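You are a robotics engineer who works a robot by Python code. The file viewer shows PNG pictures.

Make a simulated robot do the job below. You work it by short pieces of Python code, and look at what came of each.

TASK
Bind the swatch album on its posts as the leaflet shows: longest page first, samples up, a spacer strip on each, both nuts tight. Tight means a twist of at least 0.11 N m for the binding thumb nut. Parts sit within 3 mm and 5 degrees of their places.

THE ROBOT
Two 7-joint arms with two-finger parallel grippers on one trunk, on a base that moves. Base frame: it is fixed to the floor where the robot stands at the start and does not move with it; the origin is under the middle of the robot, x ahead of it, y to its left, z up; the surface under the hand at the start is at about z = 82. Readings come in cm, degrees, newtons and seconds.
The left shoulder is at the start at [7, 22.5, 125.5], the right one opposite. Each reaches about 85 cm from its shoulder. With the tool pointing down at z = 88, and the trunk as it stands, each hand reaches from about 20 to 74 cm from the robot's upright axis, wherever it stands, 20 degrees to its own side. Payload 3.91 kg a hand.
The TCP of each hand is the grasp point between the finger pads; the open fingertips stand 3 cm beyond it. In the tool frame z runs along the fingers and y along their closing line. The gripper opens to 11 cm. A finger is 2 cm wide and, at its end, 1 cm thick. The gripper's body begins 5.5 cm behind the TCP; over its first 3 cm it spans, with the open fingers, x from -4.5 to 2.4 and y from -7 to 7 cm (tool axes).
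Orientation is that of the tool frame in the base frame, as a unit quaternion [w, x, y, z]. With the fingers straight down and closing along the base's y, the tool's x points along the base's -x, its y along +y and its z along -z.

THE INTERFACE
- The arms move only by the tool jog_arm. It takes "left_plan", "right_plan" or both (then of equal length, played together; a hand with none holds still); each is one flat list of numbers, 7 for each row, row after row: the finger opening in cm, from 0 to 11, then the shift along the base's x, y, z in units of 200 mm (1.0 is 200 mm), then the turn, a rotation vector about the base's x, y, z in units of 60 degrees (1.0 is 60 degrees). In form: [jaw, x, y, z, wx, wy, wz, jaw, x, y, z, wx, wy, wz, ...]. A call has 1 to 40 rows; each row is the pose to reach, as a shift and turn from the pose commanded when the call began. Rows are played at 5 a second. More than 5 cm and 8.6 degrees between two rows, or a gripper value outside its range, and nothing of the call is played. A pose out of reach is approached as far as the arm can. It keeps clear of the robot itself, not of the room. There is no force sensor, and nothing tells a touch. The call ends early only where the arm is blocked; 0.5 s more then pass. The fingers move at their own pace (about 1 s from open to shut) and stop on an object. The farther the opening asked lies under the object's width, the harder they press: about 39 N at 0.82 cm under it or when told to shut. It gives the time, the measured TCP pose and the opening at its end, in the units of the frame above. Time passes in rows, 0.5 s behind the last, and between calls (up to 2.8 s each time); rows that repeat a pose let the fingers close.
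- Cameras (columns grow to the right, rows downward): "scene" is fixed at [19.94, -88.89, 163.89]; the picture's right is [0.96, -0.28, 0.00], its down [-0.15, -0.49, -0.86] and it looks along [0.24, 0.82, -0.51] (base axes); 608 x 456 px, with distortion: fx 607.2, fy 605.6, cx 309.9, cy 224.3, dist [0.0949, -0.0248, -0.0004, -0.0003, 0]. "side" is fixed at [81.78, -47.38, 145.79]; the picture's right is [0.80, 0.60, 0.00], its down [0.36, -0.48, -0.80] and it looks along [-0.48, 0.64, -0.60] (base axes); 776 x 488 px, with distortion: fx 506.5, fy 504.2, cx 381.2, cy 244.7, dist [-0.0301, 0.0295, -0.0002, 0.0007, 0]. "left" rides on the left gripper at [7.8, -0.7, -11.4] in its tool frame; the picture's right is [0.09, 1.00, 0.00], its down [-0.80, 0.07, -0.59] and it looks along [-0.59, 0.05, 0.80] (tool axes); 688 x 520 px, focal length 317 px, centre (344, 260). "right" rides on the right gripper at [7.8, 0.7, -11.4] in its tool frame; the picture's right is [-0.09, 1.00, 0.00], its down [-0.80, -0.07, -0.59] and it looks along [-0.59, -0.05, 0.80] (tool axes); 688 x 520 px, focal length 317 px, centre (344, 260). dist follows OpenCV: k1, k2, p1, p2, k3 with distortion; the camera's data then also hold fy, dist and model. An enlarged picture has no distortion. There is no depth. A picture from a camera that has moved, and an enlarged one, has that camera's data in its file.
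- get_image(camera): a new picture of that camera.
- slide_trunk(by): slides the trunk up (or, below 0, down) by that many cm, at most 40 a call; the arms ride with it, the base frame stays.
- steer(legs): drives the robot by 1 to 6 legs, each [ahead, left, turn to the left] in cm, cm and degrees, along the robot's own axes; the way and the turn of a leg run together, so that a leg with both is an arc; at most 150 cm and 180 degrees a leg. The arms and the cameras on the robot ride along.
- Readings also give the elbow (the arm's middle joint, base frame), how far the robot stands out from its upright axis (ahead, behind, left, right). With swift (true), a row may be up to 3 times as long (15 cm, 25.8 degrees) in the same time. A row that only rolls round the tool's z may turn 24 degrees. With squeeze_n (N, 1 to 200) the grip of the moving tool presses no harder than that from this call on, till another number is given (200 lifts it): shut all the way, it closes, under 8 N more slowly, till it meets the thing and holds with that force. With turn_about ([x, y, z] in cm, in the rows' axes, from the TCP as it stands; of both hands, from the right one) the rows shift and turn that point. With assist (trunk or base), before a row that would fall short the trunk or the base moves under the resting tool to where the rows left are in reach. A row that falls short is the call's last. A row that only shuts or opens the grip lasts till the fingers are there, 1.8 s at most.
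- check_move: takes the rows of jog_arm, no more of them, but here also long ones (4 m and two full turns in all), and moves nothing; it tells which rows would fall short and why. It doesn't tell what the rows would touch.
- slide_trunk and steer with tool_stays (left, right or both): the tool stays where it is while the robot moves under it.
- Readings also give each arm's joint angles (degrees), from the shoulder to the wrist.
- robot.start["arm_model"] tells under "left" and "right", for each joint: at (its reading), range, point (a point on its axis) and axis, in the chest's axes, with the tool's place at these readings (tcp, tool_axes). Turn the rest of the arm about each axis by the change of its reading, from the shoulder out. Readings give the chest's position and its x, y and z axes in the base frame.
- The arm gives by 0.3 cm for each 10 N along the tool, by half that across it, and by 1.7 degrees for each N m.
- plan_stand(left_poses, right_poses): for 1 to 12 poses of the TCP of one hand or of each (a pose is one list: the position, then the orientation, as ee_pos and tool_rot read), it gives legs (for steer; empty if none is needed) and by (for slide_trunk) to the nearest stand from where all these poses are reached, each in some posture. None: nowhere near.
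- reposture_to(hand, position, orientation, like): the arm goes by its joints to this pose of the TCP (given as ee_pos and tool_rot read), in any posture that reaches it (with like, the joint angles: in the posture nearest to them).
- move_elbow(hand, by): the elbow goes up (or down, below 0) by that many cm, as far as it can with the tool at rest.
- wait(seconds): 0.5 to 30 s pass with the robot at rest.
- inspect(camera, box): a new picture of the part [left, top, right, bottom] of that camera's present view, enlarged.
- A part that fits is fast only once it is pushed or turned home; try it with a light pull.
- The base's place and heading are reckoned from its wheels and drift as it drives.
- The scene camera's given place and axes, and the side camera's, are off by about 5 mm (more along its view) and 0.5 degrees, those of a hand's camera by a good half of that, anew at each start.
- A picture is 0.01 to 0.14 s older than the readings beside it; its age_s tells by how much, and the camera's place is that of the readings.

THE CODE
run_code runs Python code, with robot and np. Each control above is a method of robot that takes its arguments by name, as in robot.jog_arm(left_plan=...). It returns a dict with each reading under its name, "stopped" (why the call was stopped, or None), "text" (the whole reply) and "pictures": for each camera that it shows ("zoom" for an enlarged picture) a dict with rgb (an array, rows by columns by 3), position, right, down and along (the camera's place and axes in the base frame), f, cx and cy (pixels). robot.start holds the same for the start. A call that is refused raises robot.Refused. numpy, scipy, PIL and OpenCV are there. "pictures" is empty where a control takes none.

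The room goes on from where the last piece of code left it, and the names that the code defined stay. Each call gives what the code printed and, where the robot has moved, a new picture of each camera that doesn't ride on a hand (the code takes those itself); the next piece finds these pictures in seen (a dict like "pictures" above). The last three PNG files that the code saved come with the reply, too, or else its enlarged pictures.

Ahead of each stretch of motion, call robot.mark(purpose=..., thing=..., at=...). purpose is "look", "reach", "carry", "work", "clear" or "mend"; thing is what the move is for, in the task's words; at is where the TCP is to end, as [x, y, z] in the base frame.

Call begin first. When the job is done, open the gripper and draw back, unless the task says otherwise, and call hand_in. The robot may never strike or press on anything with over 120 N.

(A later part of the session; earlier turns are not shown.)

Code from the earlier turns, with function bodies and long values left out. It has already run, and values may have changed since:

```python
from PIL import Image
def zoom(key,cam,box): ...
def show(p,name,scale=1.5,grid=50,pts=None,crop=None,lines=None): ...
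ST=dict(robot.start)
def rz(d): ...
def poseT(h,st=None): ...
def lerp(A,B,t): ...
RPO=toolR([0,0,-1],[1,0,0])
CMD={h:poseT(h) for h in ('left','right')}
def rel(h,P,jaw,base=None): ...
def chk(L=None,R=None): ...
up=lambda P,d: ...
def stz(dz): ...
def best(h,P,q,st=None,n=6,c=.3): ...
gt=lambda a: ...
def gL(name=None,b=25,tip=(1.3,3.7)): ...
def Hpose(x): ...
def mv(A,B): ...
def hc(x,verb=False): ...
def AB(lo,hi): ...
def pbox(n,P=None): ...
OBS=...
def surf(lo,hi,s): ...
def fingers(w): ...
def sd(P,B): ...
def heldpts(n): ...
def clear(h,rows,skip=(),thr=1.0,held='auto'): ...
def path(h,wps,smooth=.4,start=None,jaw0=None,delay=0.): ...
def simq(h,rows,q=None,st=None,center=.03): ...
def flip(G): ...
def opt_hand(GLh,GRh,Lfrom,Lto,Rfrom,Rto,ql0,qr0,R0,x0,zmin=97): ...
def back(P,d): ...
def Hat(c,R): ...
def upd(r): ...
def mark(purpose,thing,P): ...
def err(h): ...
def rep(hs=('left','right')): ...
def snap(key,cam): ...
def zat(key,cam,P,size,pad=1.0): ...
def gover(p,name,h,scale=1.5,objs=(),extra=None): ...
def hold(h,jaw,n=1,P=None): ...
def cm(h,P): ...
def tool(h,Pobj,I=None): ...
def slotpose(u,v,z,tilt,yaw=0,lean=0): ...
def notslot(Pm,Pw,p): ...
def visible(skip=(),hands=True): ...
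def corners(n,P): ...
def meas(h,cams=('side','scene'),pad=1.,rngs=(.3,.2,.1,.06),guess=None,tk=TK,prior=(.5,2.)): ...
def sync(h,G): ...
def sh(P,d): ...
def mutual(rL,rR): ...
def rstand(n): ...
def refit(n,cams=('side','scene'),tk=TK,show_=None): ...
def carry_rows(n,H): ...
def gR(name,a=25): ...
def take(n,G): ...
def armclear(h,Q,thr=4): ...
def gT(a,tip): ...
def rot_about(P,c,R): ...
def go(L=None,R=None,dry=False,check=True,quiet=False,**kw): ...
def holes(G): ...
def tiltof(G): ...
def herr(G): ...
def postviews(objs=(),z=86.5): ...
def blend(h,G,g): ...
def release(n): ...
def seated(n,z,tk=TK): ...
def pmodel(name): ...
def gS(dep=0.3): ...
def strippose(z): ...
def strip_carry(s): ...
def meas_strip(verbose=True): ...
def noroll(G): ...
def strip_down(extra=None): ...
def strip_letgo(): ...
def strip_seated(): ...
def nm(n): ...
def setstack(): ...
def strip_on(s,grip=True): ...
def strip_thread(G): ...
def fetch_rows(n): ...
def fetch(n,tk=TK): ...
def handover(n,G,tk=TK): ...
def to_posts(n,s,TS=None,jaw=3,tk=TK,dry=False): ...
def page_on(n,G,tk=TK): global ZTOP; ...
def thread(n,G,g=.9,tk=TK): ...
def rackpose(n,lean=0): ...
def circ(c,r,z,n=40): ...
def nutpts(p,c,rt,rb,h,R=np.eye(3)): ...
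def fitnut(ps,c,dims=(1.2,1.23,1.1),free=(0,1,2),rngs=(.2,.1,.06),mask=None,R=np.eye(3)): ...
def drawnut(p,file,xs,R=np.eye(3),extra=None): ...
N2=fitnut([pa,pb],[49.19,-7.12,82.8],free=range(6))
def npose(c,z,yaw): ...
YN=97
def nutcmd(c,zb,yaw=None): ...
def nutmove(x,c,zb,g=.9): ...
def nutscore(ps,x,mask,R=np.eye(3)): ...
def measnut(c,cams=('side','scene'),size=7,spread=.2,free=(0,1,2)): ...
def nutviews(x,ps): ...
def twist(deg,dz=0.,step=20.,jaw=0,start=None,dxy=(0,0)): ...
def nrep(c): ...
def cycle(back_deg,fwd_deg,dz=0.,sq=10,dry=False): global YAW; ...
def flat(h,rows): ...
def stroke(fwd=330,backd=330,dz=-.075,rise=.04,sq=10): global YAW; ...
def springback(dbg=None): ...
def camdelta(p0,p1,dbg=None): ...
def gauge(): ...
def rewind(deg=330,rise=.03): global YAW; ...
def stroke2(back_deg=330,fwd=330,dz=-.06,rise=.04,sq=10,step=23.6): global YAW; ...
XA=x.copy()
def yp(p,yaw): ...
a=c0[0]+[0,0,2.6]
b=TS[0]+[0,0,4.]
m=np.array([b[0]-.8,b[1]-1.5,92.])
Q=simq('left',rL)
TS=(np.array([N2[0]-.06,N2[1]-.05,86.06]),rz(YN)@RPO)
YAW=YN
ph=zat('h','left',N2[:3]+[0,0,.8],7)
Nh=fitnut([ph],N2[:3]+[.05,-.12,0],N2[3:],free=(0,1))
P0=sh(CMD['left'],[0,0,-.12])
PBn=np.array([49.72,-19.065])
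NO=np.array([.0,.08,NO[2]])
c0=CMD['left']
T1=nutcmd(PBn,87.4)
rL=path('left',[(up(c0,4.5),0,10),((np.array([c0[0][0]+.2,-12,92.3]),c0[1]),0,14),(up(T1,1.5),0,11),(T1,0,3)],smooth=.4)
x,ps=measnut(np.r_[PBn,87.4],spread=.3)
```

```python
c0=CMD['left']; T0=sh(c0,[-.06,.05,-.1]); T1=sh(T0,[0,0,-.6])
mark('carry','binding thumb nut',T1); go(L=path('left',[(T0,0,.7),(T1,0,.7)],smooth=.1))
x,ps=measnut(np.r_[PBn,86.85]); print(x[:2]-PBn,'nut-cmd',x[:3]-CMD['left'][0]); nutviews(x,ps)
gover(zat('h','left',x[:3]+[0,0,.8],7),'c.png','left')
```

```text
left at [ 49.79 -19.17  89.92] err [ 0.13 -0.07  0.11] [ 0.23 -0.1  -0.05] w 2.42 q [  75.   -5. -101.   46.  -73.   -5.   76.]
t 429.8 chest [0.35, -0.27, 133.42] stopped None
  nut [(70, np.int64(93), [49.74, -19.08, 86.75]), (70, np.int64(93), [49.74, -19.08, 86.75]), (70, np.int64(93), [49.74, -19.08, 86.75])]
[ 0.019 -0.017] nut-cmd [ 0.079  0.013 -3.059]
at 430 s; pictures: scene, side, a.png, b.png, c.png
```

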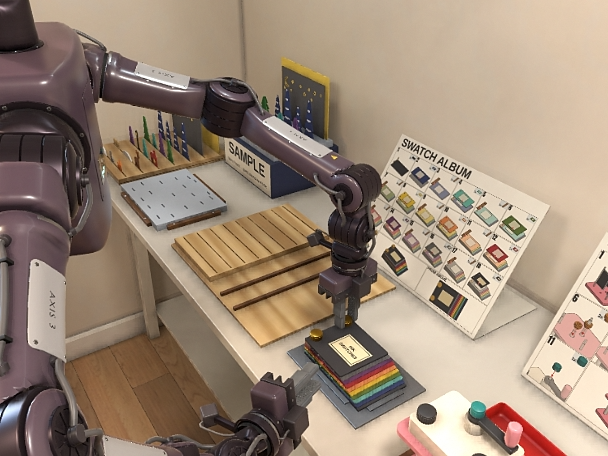

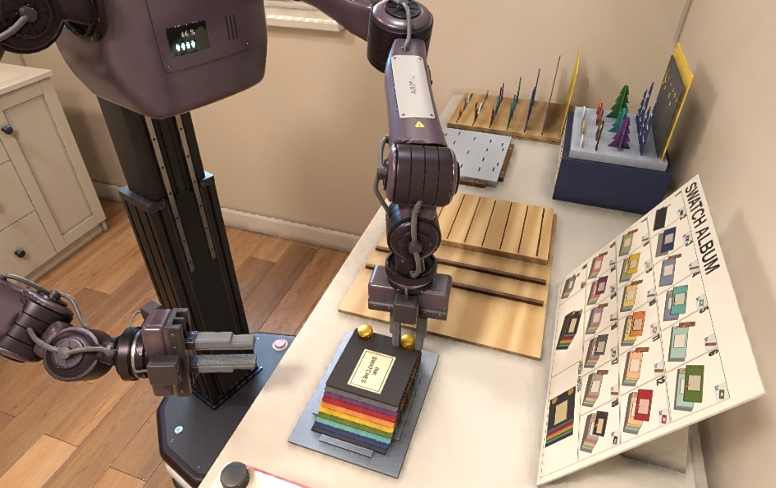

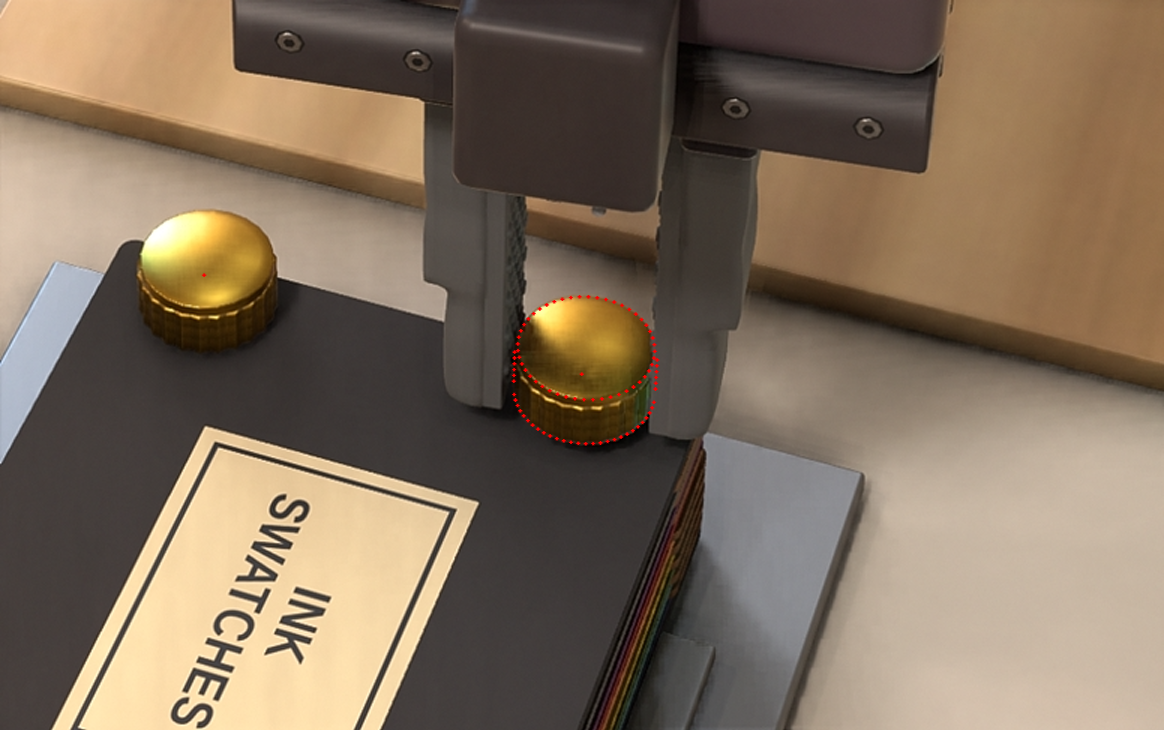

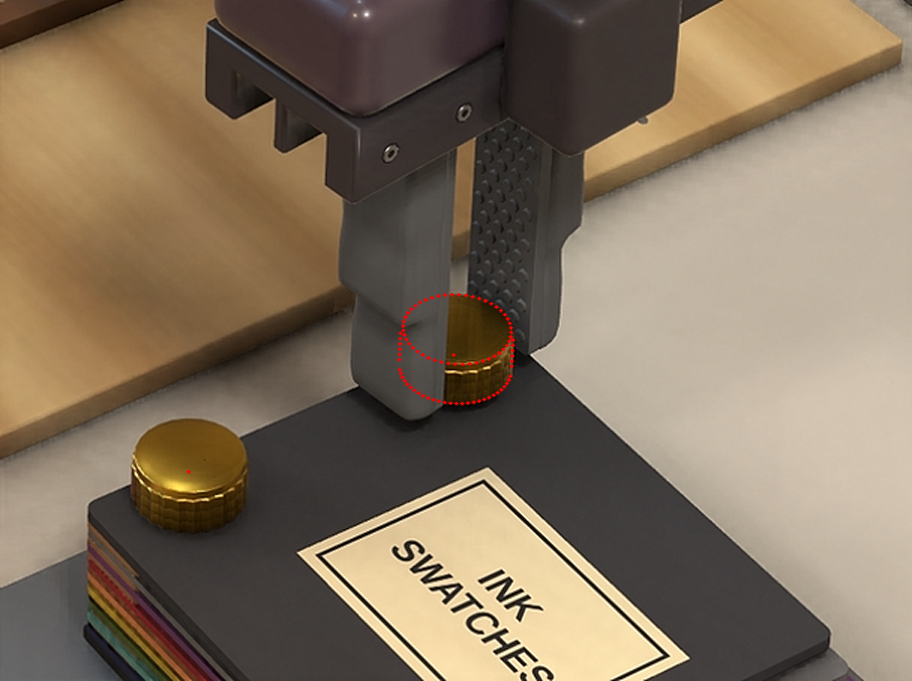

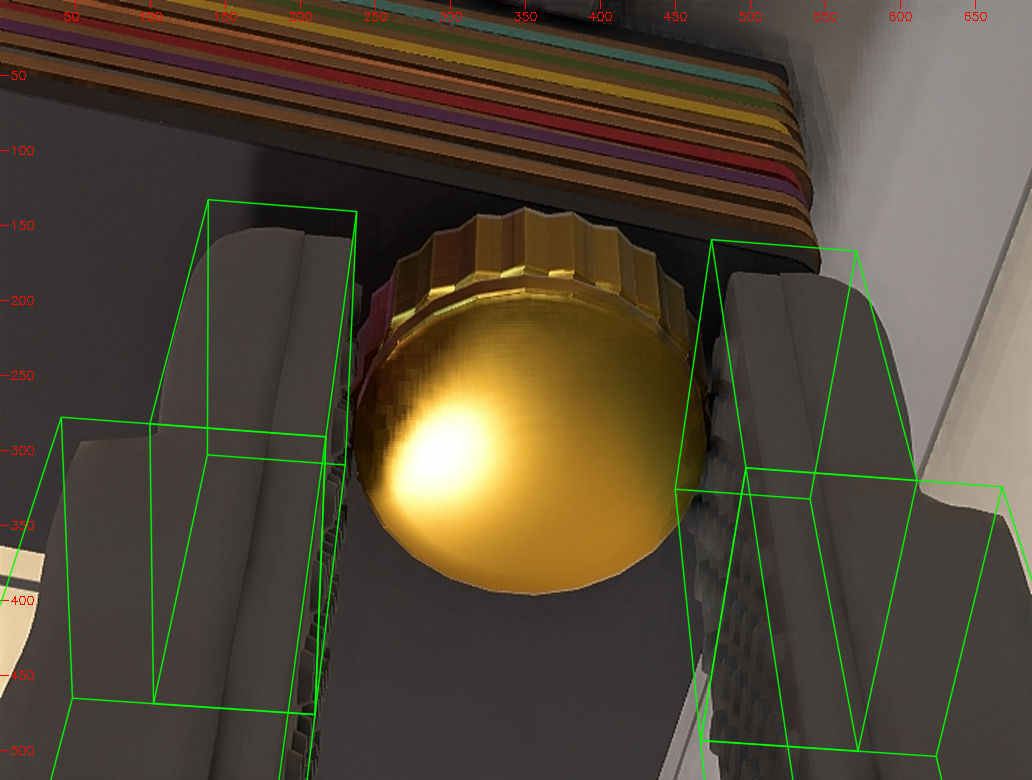

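```python
r=twist(-255,dz=-.07,step=22); P=r[-1][0]; r+=hold('left',3.4,1,P)+twist(330,dz=.04,step=23.6,jaw=3.4,start=P)
print(clear('left',r,thr=1.5,skip=['postB']),ST["left joints allow a turn about the tool's z of"])
mark('work','binding thumb nut',r[-1][0]); go(L=r,quiet=True); YAW+=75
print(ST['left_joint angles'])
x=nrep(np.r_[x[:2],x[2]-.05])
```

```text
{('fing', 'stack'): (0.41, 10.5)} [280.0, -150.0]
[57.7, -5.6, -58.6, 39.3, -81.4, -45.6, 131.9]
yaw 172 j7 131.9 w 3.41 err [ 0.01 -0.12  0.07] [ 0.34 -0.08  0.07] allow [360.0, -70.0] t 436.2
  nut [(60, np.int64(78), [49.72, -19.09, 86.72]), (60, np.int64(78), [49.72, -19.09, 86.72]), (60, np.int64(78), [49.72, -19.09, 86.72])]
z 86.718 nut-cmd [ 0.06  0.   -3.06]
at 436 s; pictures: scene, side, a.png, b.png, c.png
```

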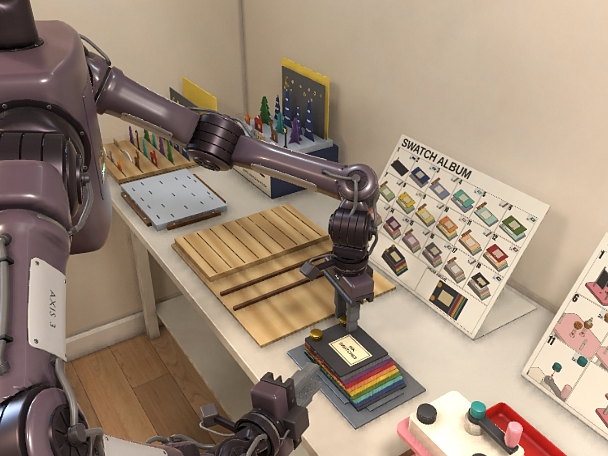

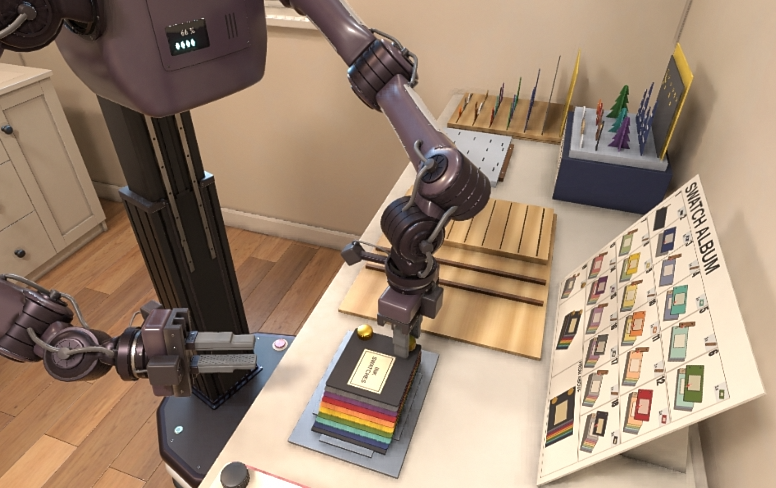

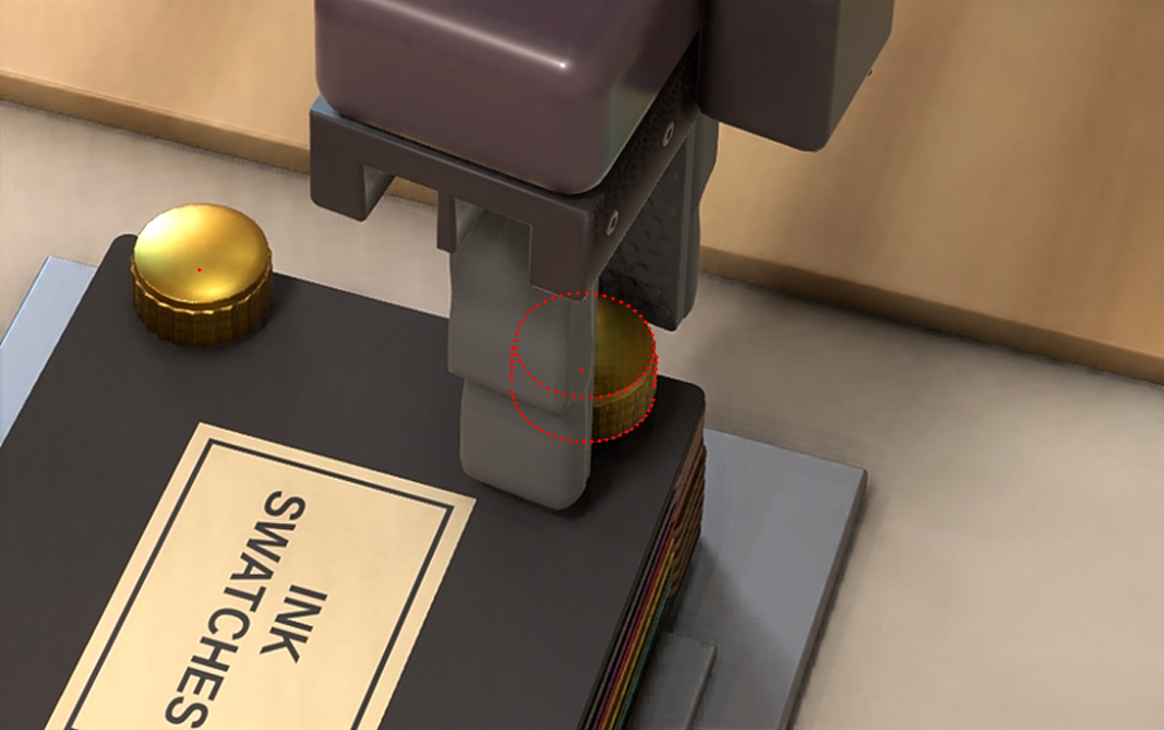

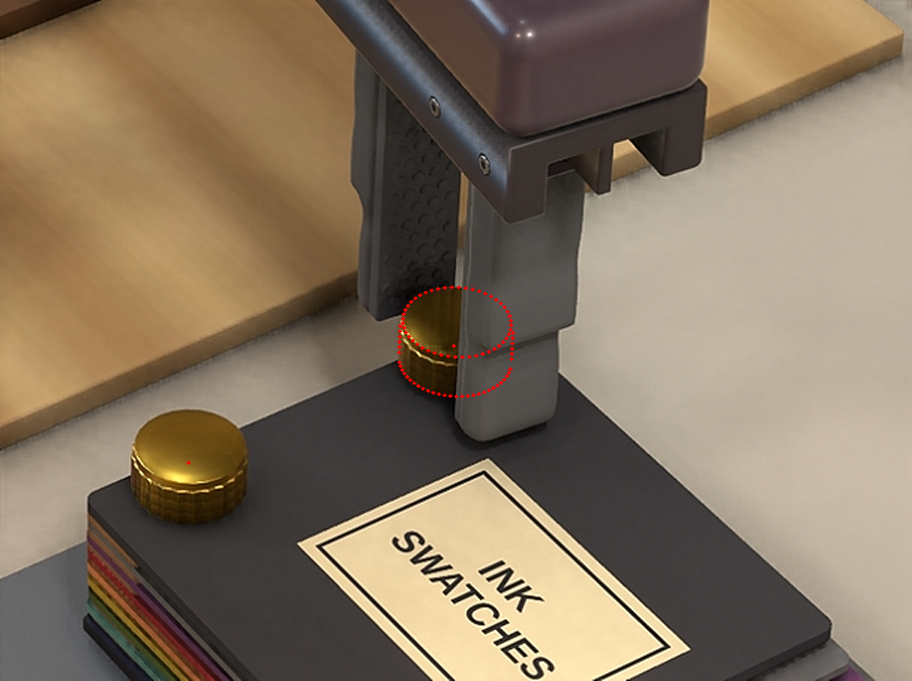

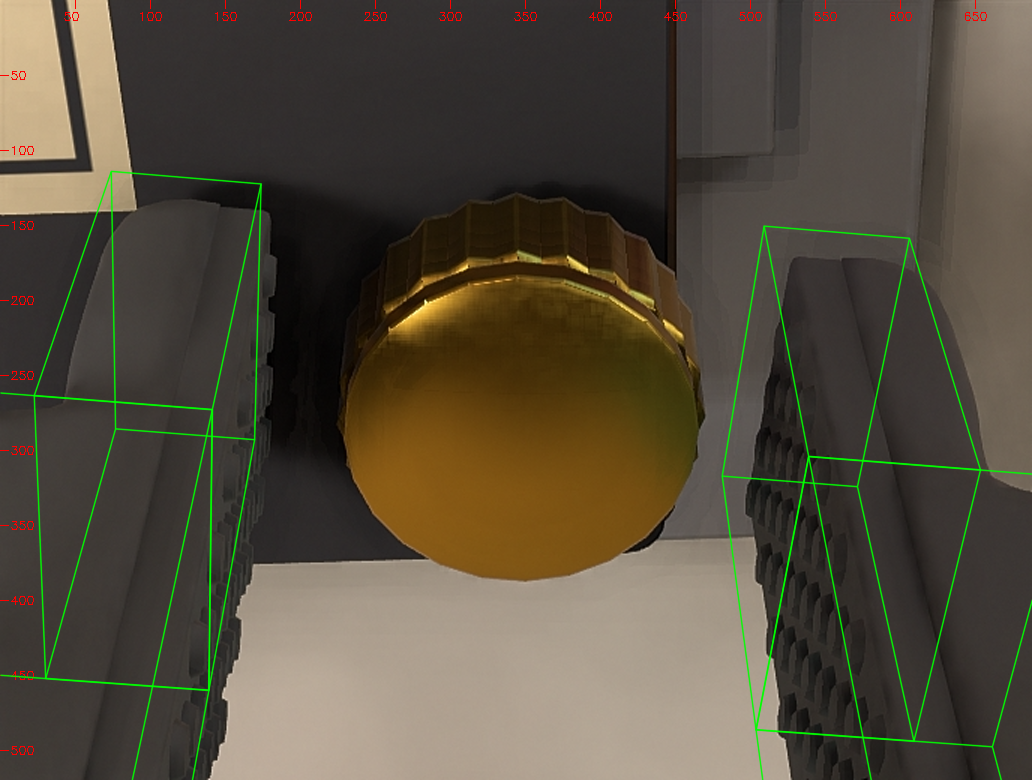

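```python
print(ST['left_elbow'],armclear('left',np.array([ST['left_joint angles']])))
for i in range(3):
    z0=x[2]; stroke(rise=.03); print(ST['left_joint angles'],ST['left_elbow']); x=nrep(np.r_[x[:2],x[2]-.07])
    if z0-x[2]<.02 or np.abs(x[:2]-PBn).max()>.25: print('look'); break
```

```text
[32.65, 17.52, 118.96] {}
[57.6, -5.4, -58.2, 39.5, -81.7, -45.7, 132.1] [32.7, 18.15, 118.23]
yaw 172 j7 132.1 w 3.41 err [ 0.08 -0.07  0.11] [0.03 0.11 0.41] allow [360.0, -70.0] t 444.1
  nut [(59, np.int64(76), [49.67, -19.08, 86.64]), (59, np.int64(76), [49.67, -19.08, 86.64]), (59, np.int64(76), [49.67, -19.08, 86.64])]
z 86.644 nut-cmd [ 0.01  0.02 -3.09]
[57.7, -5.2, -58.6, 39.9, -82.0, -45.3, 132.7] [32.61, 18.28, 118.56]
yaw 172 j7 132.7 w 3.41 err [ 0.05  0.   -0.04] [0.14 0.09 0.41] allow [360.0, -70.0] t 451.8
  nut [(64, np.int64(76), [49.63, -19.03, 86.58]), (63, np.int64(76), [49.63, -19.03, 86.58]), (63, np.int64(76), [49.63, -19.03, 86.58])]
z 86.584 nut-cmd [-0.03  0.07 -3.11]
[57.8, -5.4, -59.1, 39.2, -81.3, -44.9, 132.1] [32.81, 17.85, 118.64]
yaw 172 j7 132.1 w 3.37 err [ 0.2  -0.03 -0.08] [0.27 0.17 0.3 ] allow [360.0, -70.0] t 459.5
  nut [(60, np.int64(76), [49.71, -19.04, 86.51]), (60, np.int64(76), [49.71, -19.04, 86.51]), (60, np.int64(76), [49.71, -19.04, 86.51])]
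z 86.512 nut-cmd [ 0.05  0.05 -3.13]
at 459 s; pictures: scene, side, a.png, b.png, c.png
```

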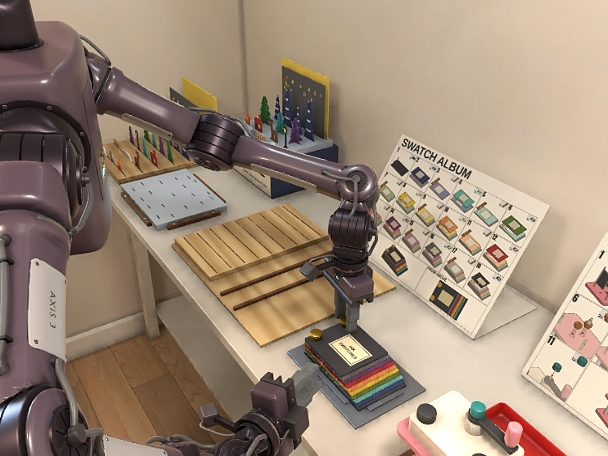

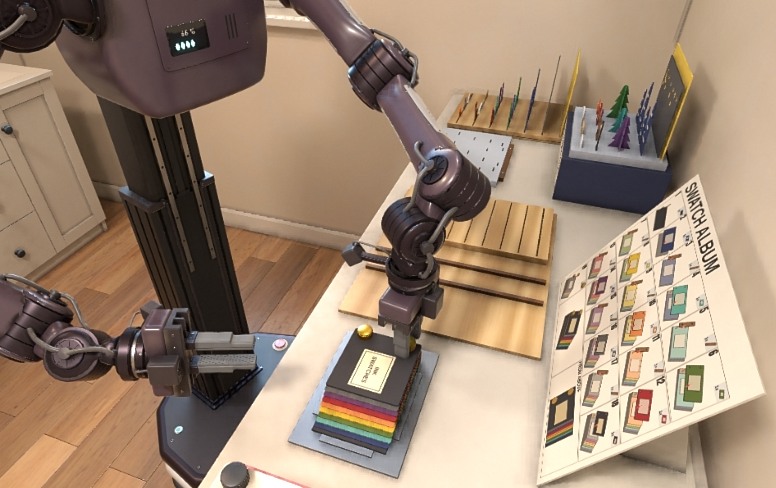

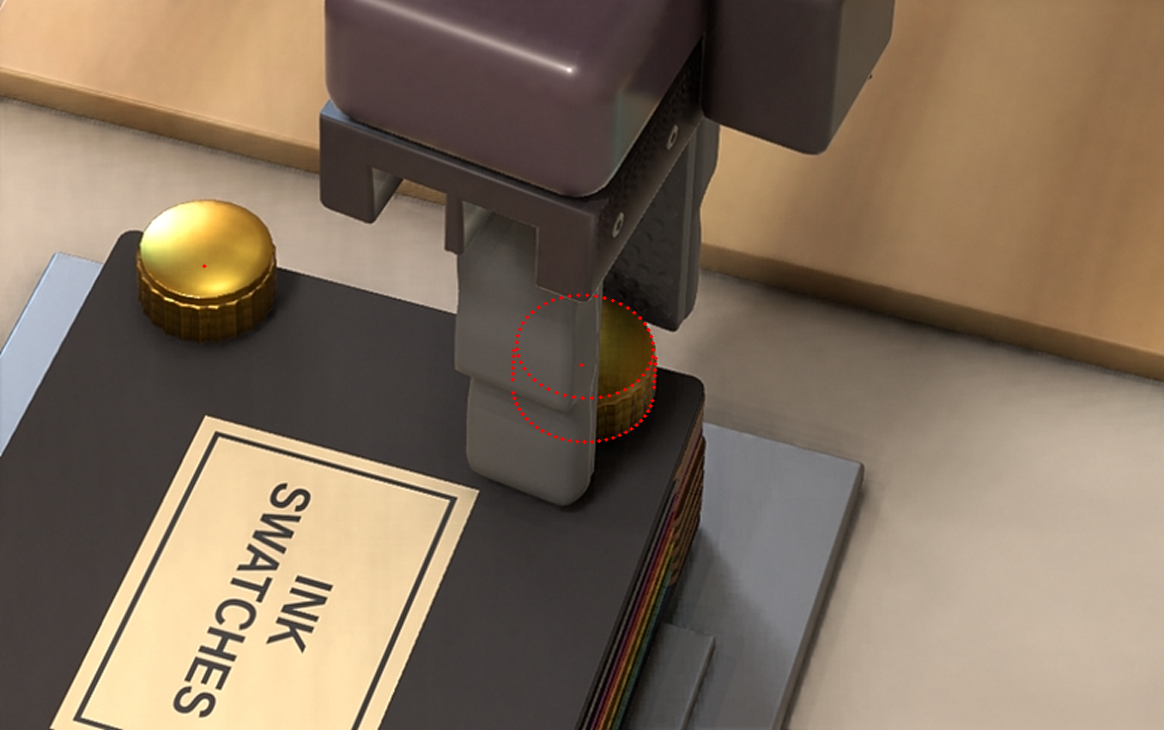

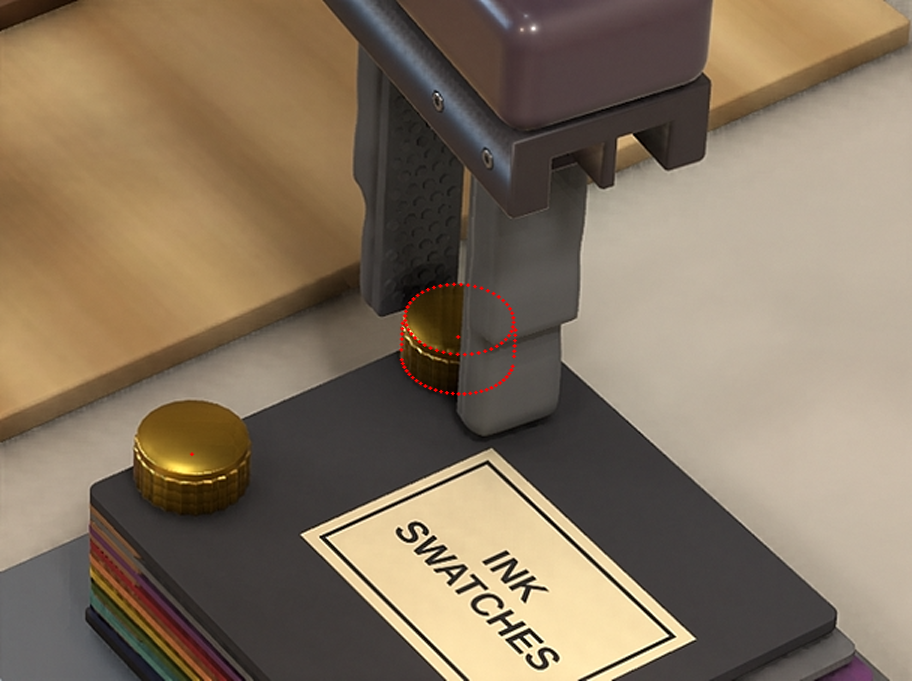

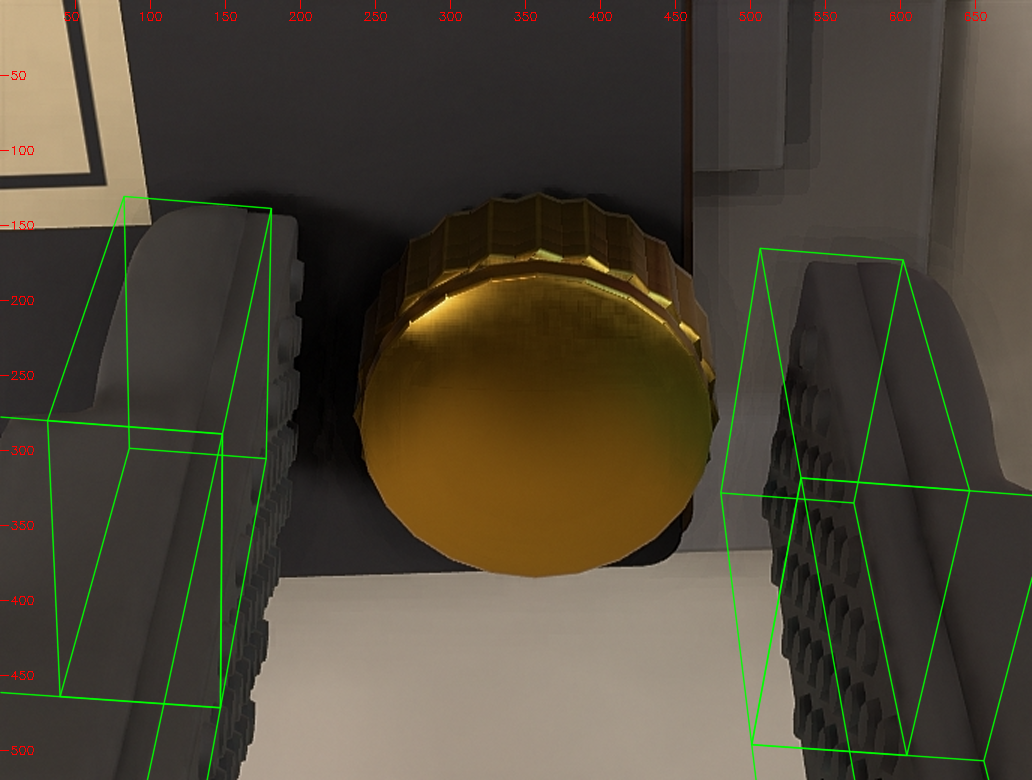

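```python
stroke2(0,255,dz=-.04,sq=22,step=15)
ha=zoom('ha','left',[270,180,420,293]); sa=zat('sa','side',np.r_[PBn,87.],5); ea=err('left'); print(ea[0].round(2),ea[1].round(2),ST['left_joint angles'],ST['left_width'])
x=nrep(np.r_[x[:2],86.47])
```

```text
[ 0.05  0.   -0.11] [0.18 0.15 0.36] [78.3, -5.7, -110.8, 48.7, -67.5, 3.8, -97.5] 2.4
yaw -83 j7 -97.5 w 2.4 err [ 0.05  0.   -0.11] [0.18 0.15 0.36] allow [100.0, -330.0] t 464.2
  nut [(66, np.int64(86), [49.72, -19.08, 86.46]), (66, np.int64(86), [49.72, -19.09, 86.46]), (66, np.int64(86), [49.72, -19.09, 86.46])]
z 86.461 nut-cmd [ 0.06  0.01 -3.15]
at 464 s; pictures: scene, side, a.png, b.png, c.png
```

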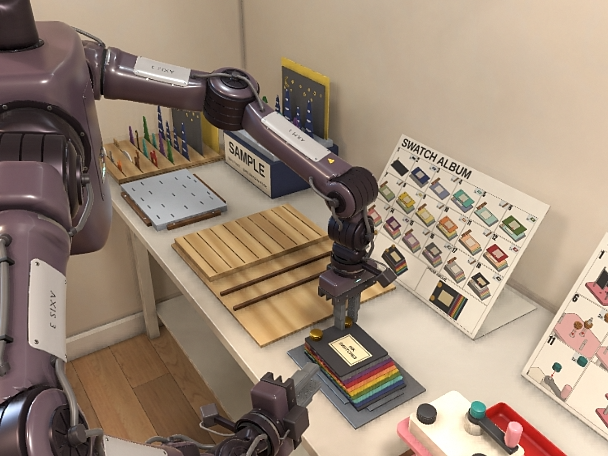

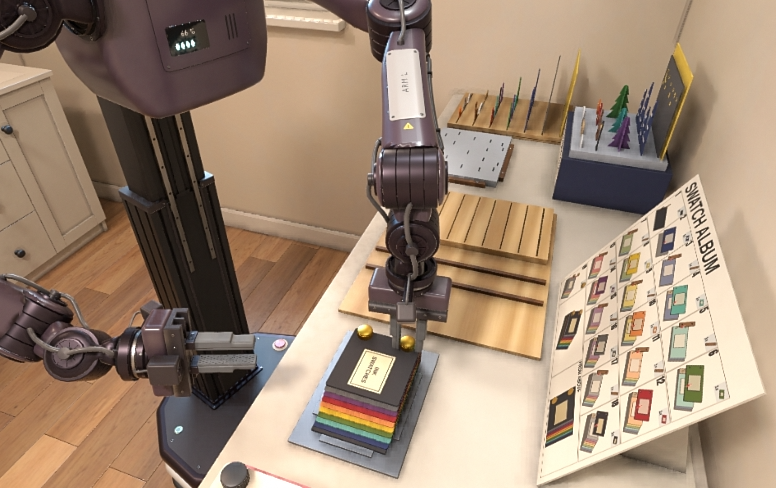

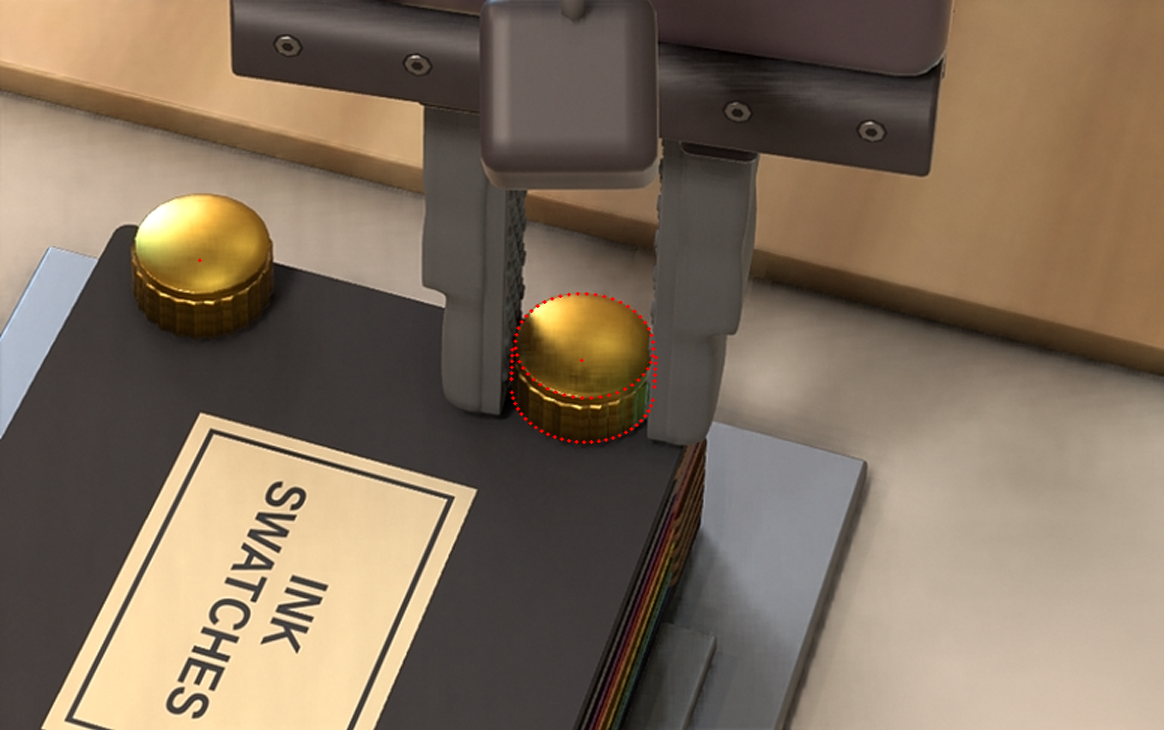

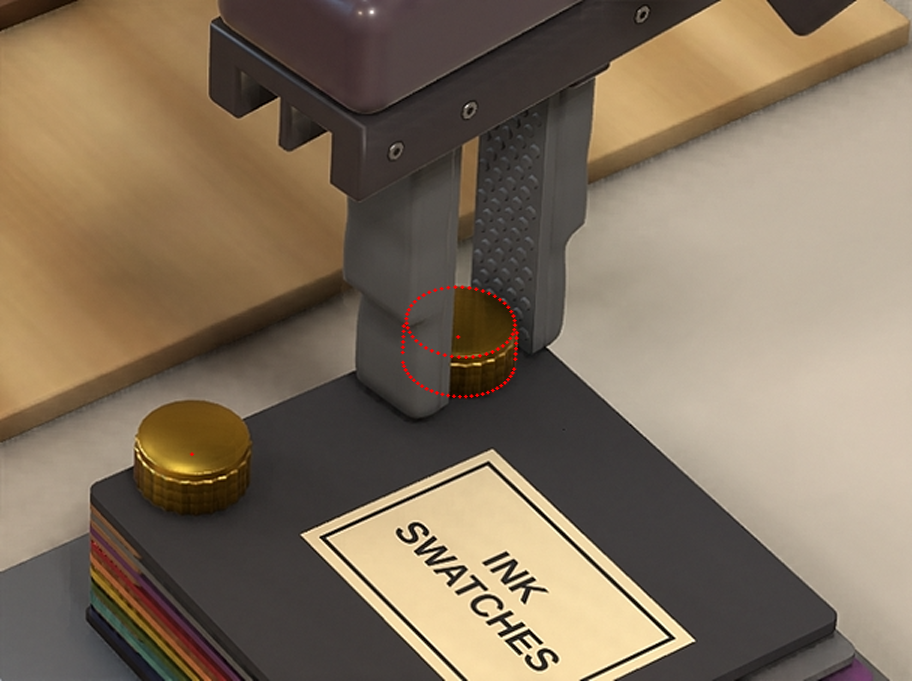

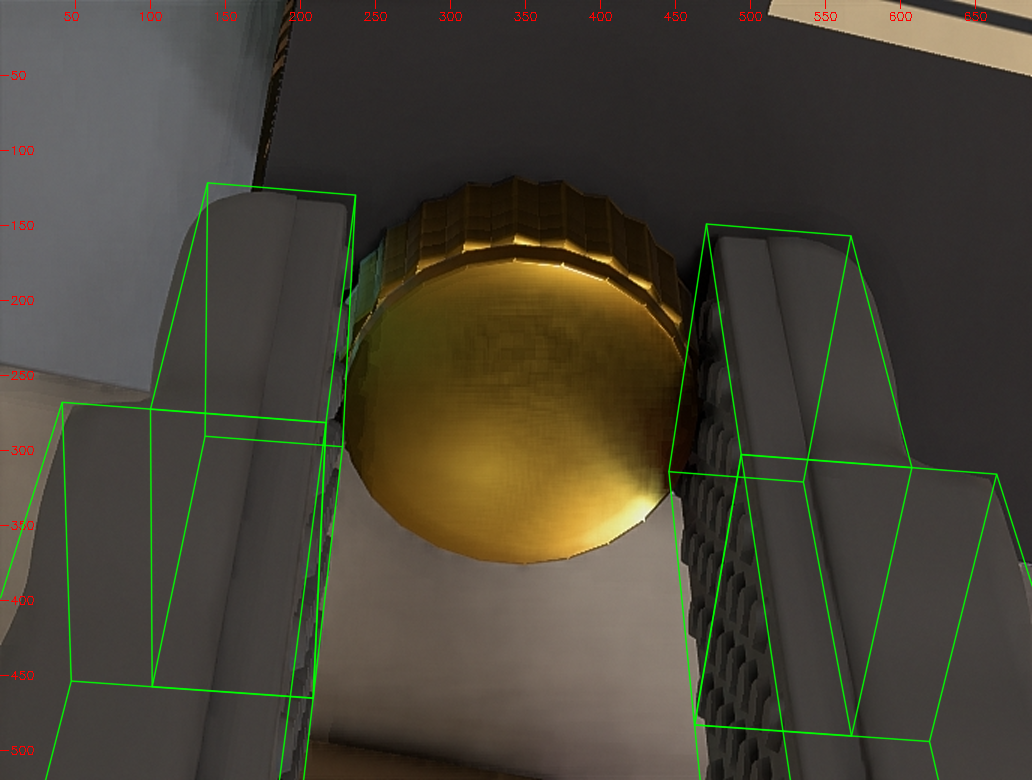

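```python
stroke2(0,52.5,dz=0,sq=22,step=11)
hb=zoom('hb','left',[270,180,420,293]); sb=zat('sb','side',np.r_[PBn,87.],5); eb=err('left'); print(eb[0].round(2),eb[1].round(2),ST['left_joint angles'],ST['left_width'])
Image.fromarray(np.vstack([np.asarray(h['rgb'])[:300] for h in (ha,hb)]).astype(np.uint8)).resize((1032,900)).save('b.png')
Image.fromarray(np.hstack([np.asarray(h['rgb'])[170:320,310:470] for h in (sa,sb)]).astype(np.uint8)).resize((1280,600),Image.BICUBIC).save('a.png')
```

```text
[ 0.09  0.03 -0.08] [-0.11 -0.03  0.22] [84.3, -7.6, -123.6, 53.3, -59.3, 13.9, -141.1] 2.4
at 466 s; pictures: scene, side, b.png, a.png
```

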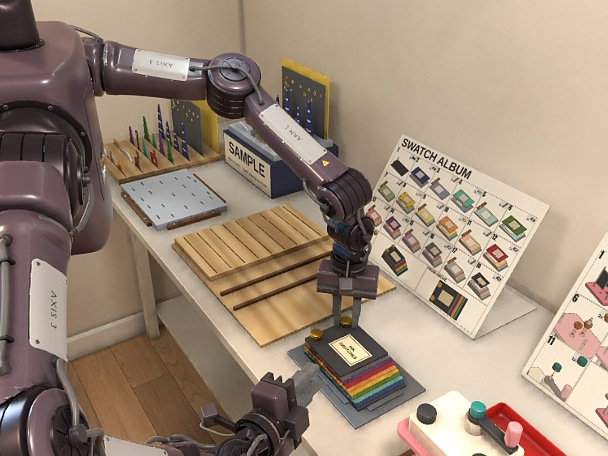

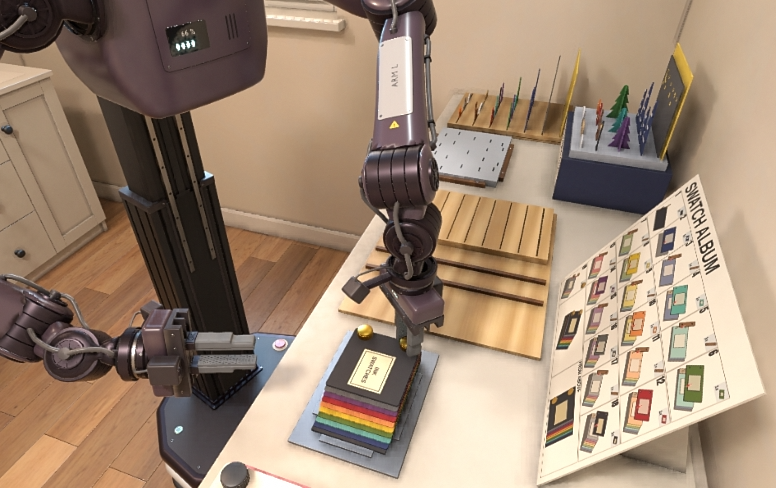

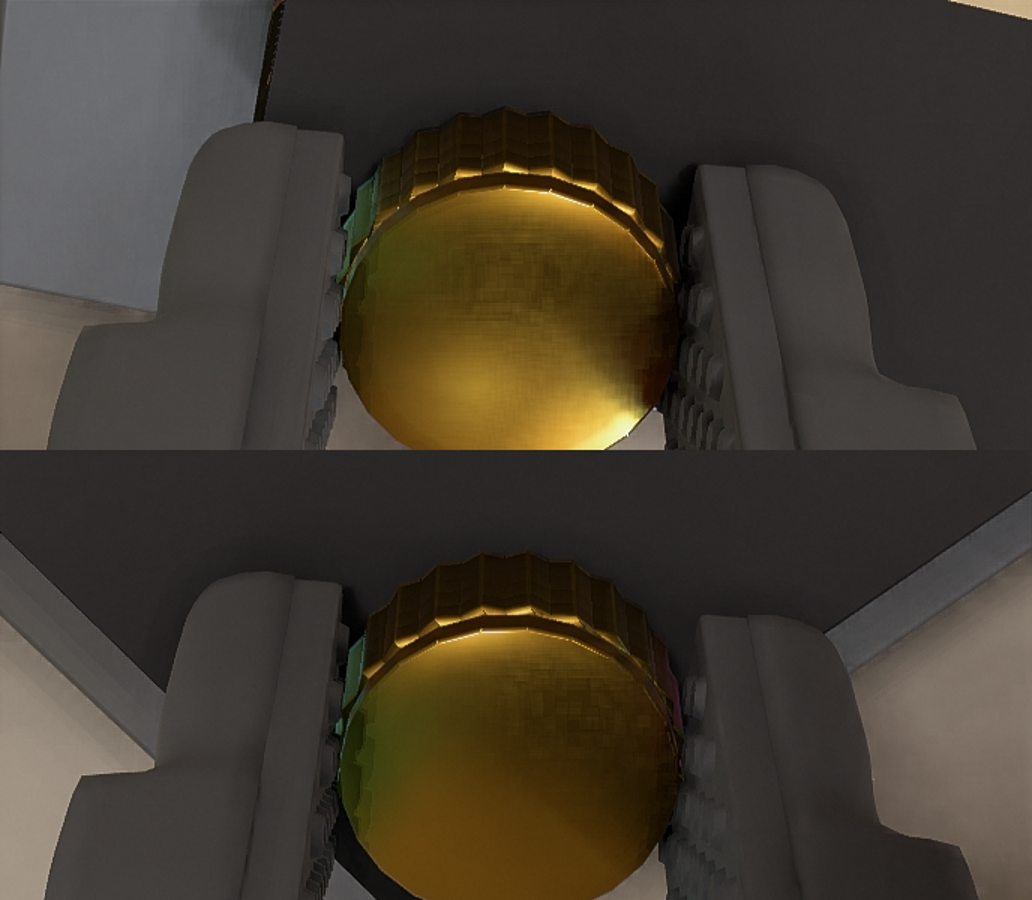

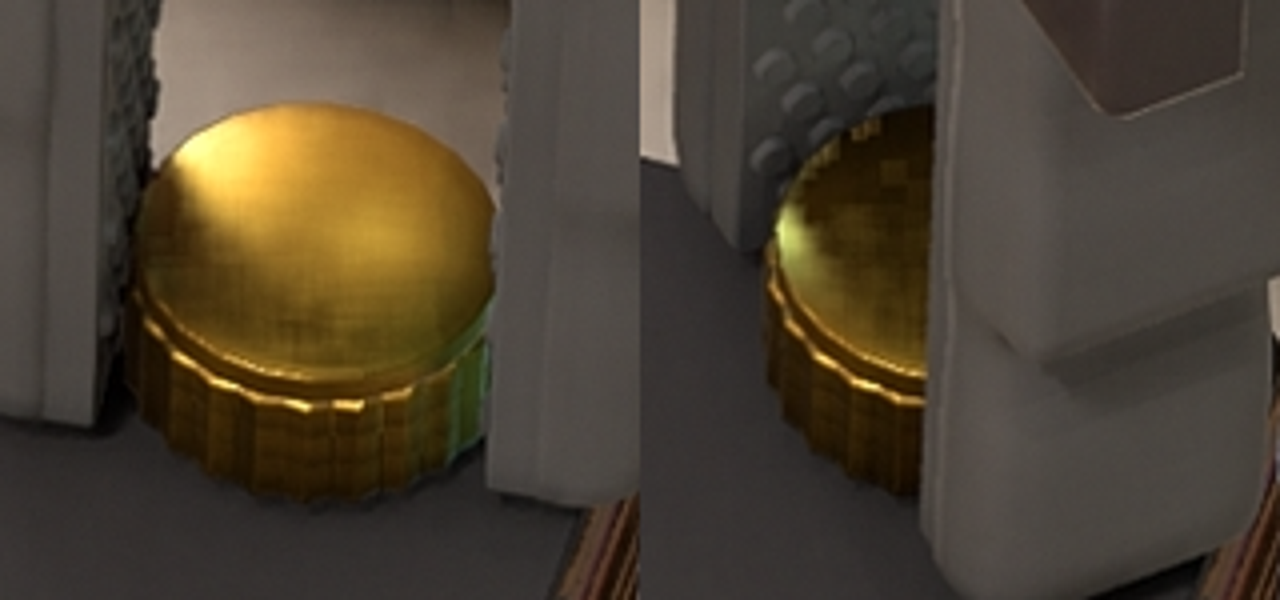

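```python
stroke2(0,7.5,dz=0,sq=22,step=4)
sc=zat('sc','scene',np.r_[PBn,87.],5)
h0=springback('c.png'); sd_=zat('sd','scene',np.r_[PBn,87.],5)
Image.fromarray(np.hstack([np.asarray(h['rgb'])[160:300,230:380] for h in (sc,sd_)]).astype(np.uint8)).resize((1200,560),Image.BICUBIC).save('a.png'); show(h0,'b.png',1.2)
```

```text
w 2.42 j7 -146.8 -146.9 yaw err 0.38 0.23
  hand moved [-0.114  0.086  0.005] turned [ 0.091  0.095 -0.229] pts 10733 16050
  twist ~ 0.135 N m
at 467 s; pictures: scene, side, c.png, a.png, b.png
```

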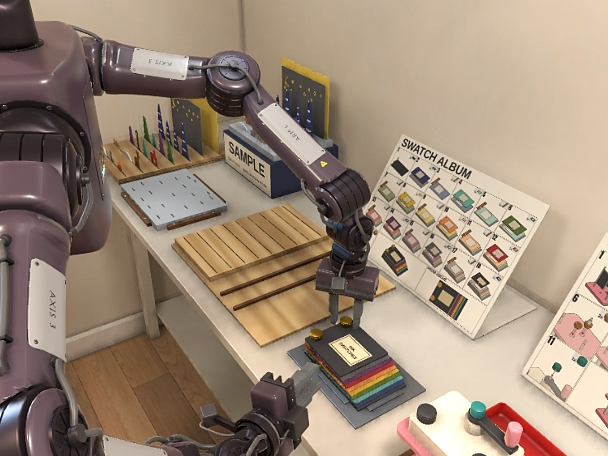

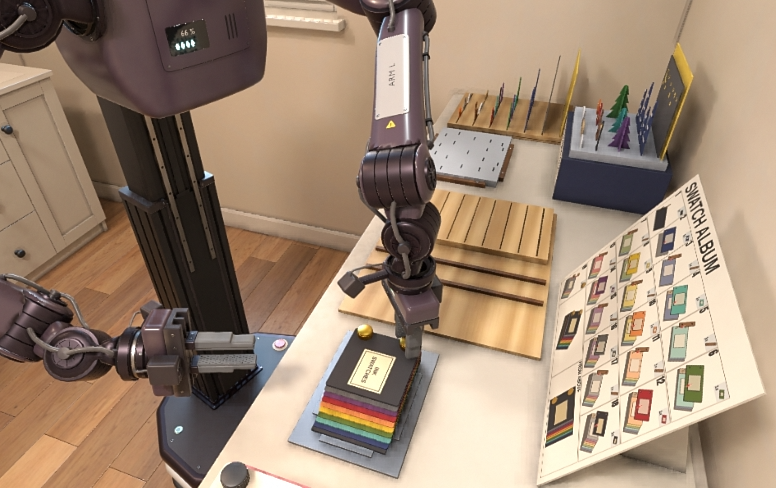

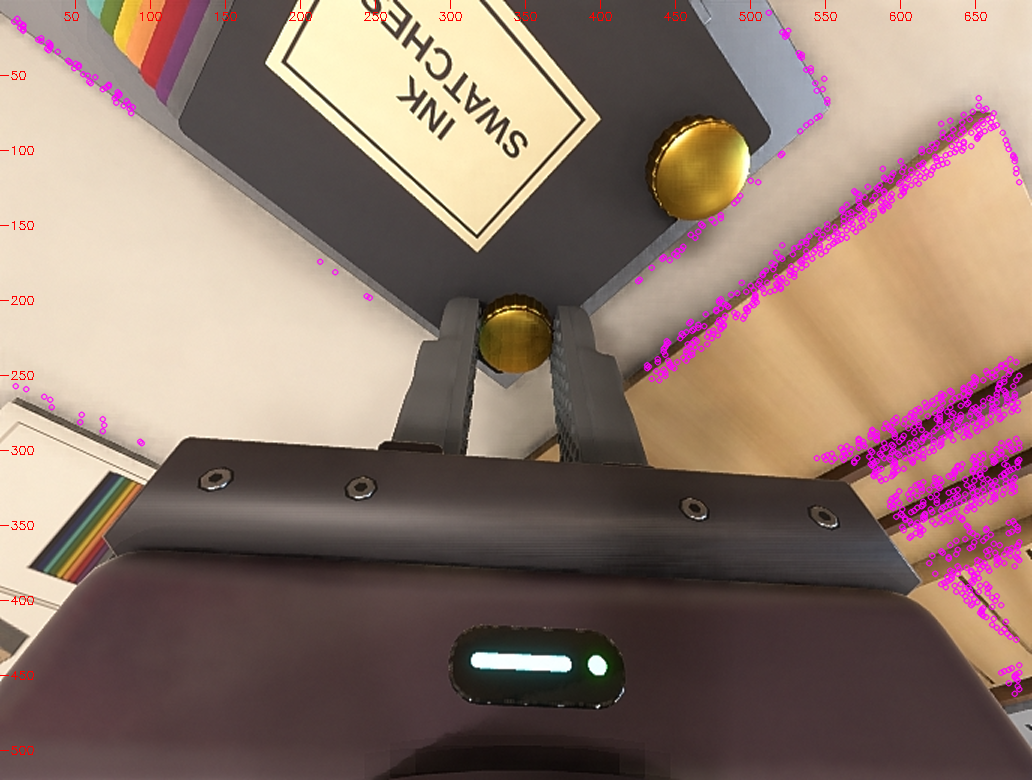

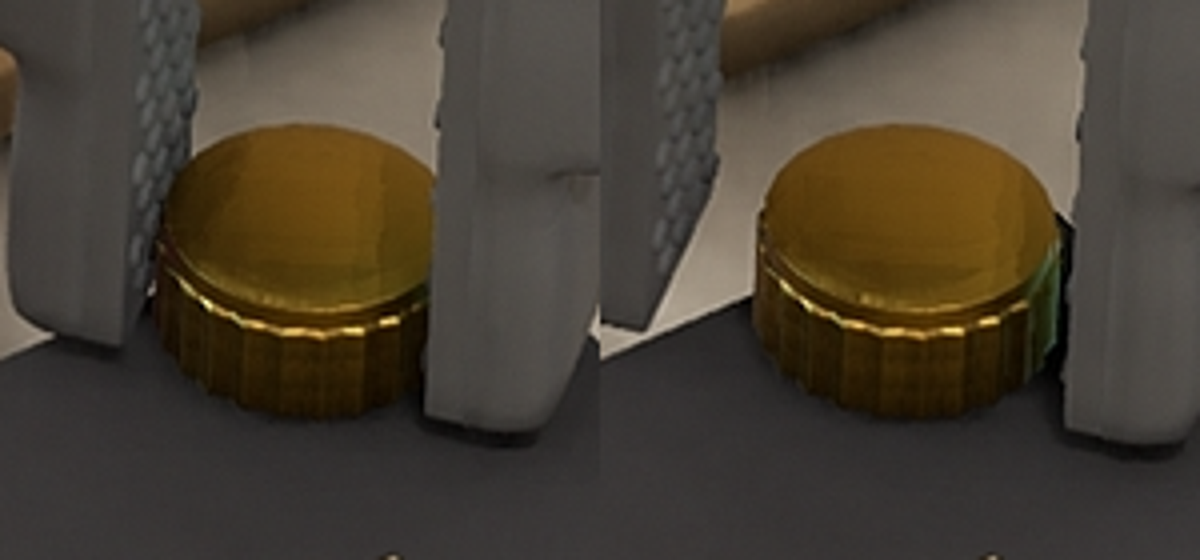

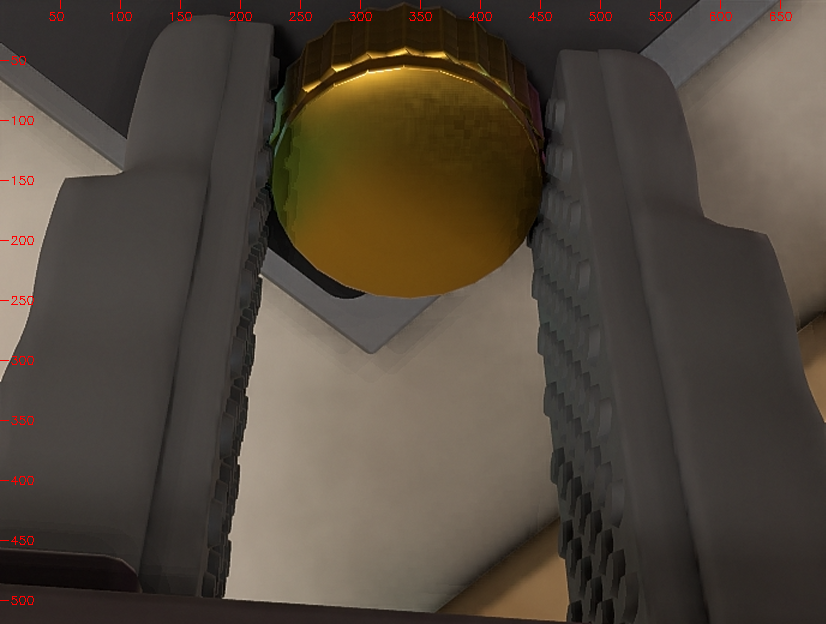

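```python
print(ST["left joints allow a turn about the tool's z of"])
stroke2(0,19,dz=0,sq=28,step=4)
eb=err('left'); print(eb[0].round(2),eb[1].round(2),ST['left_joint angles'],ST['left_width'])
p0=snap('t0','left'); se=zat('se','scene',np.r_[PBn,87.],5); hc=zoom('hc','left',[270,180,420,293])
Image.fromarray(np.hstack([np.asarray(h['rgb'])[160:300,230:380] for h in (sd_,se)]).astype(np.uint8)).resize((1200,560),Image.BICUBIC).save('a.png')
Image.fromarray(np.vstack([np.asarray(h['rgb'])[:300] for h in (hb,hc)]).astype(np.uint8)).resize((1032,900)).save('b.png')
```

```text
[40.0, -360.0]
[ 0.03  0.09 -0.1 ] [0.   0.   0.56] [87.5, -9.1, -130.3, 55.7, -53.8, 18.8, -161.6] 2.31
at 470 s; pictures: scene, side, a.png, b.png
```

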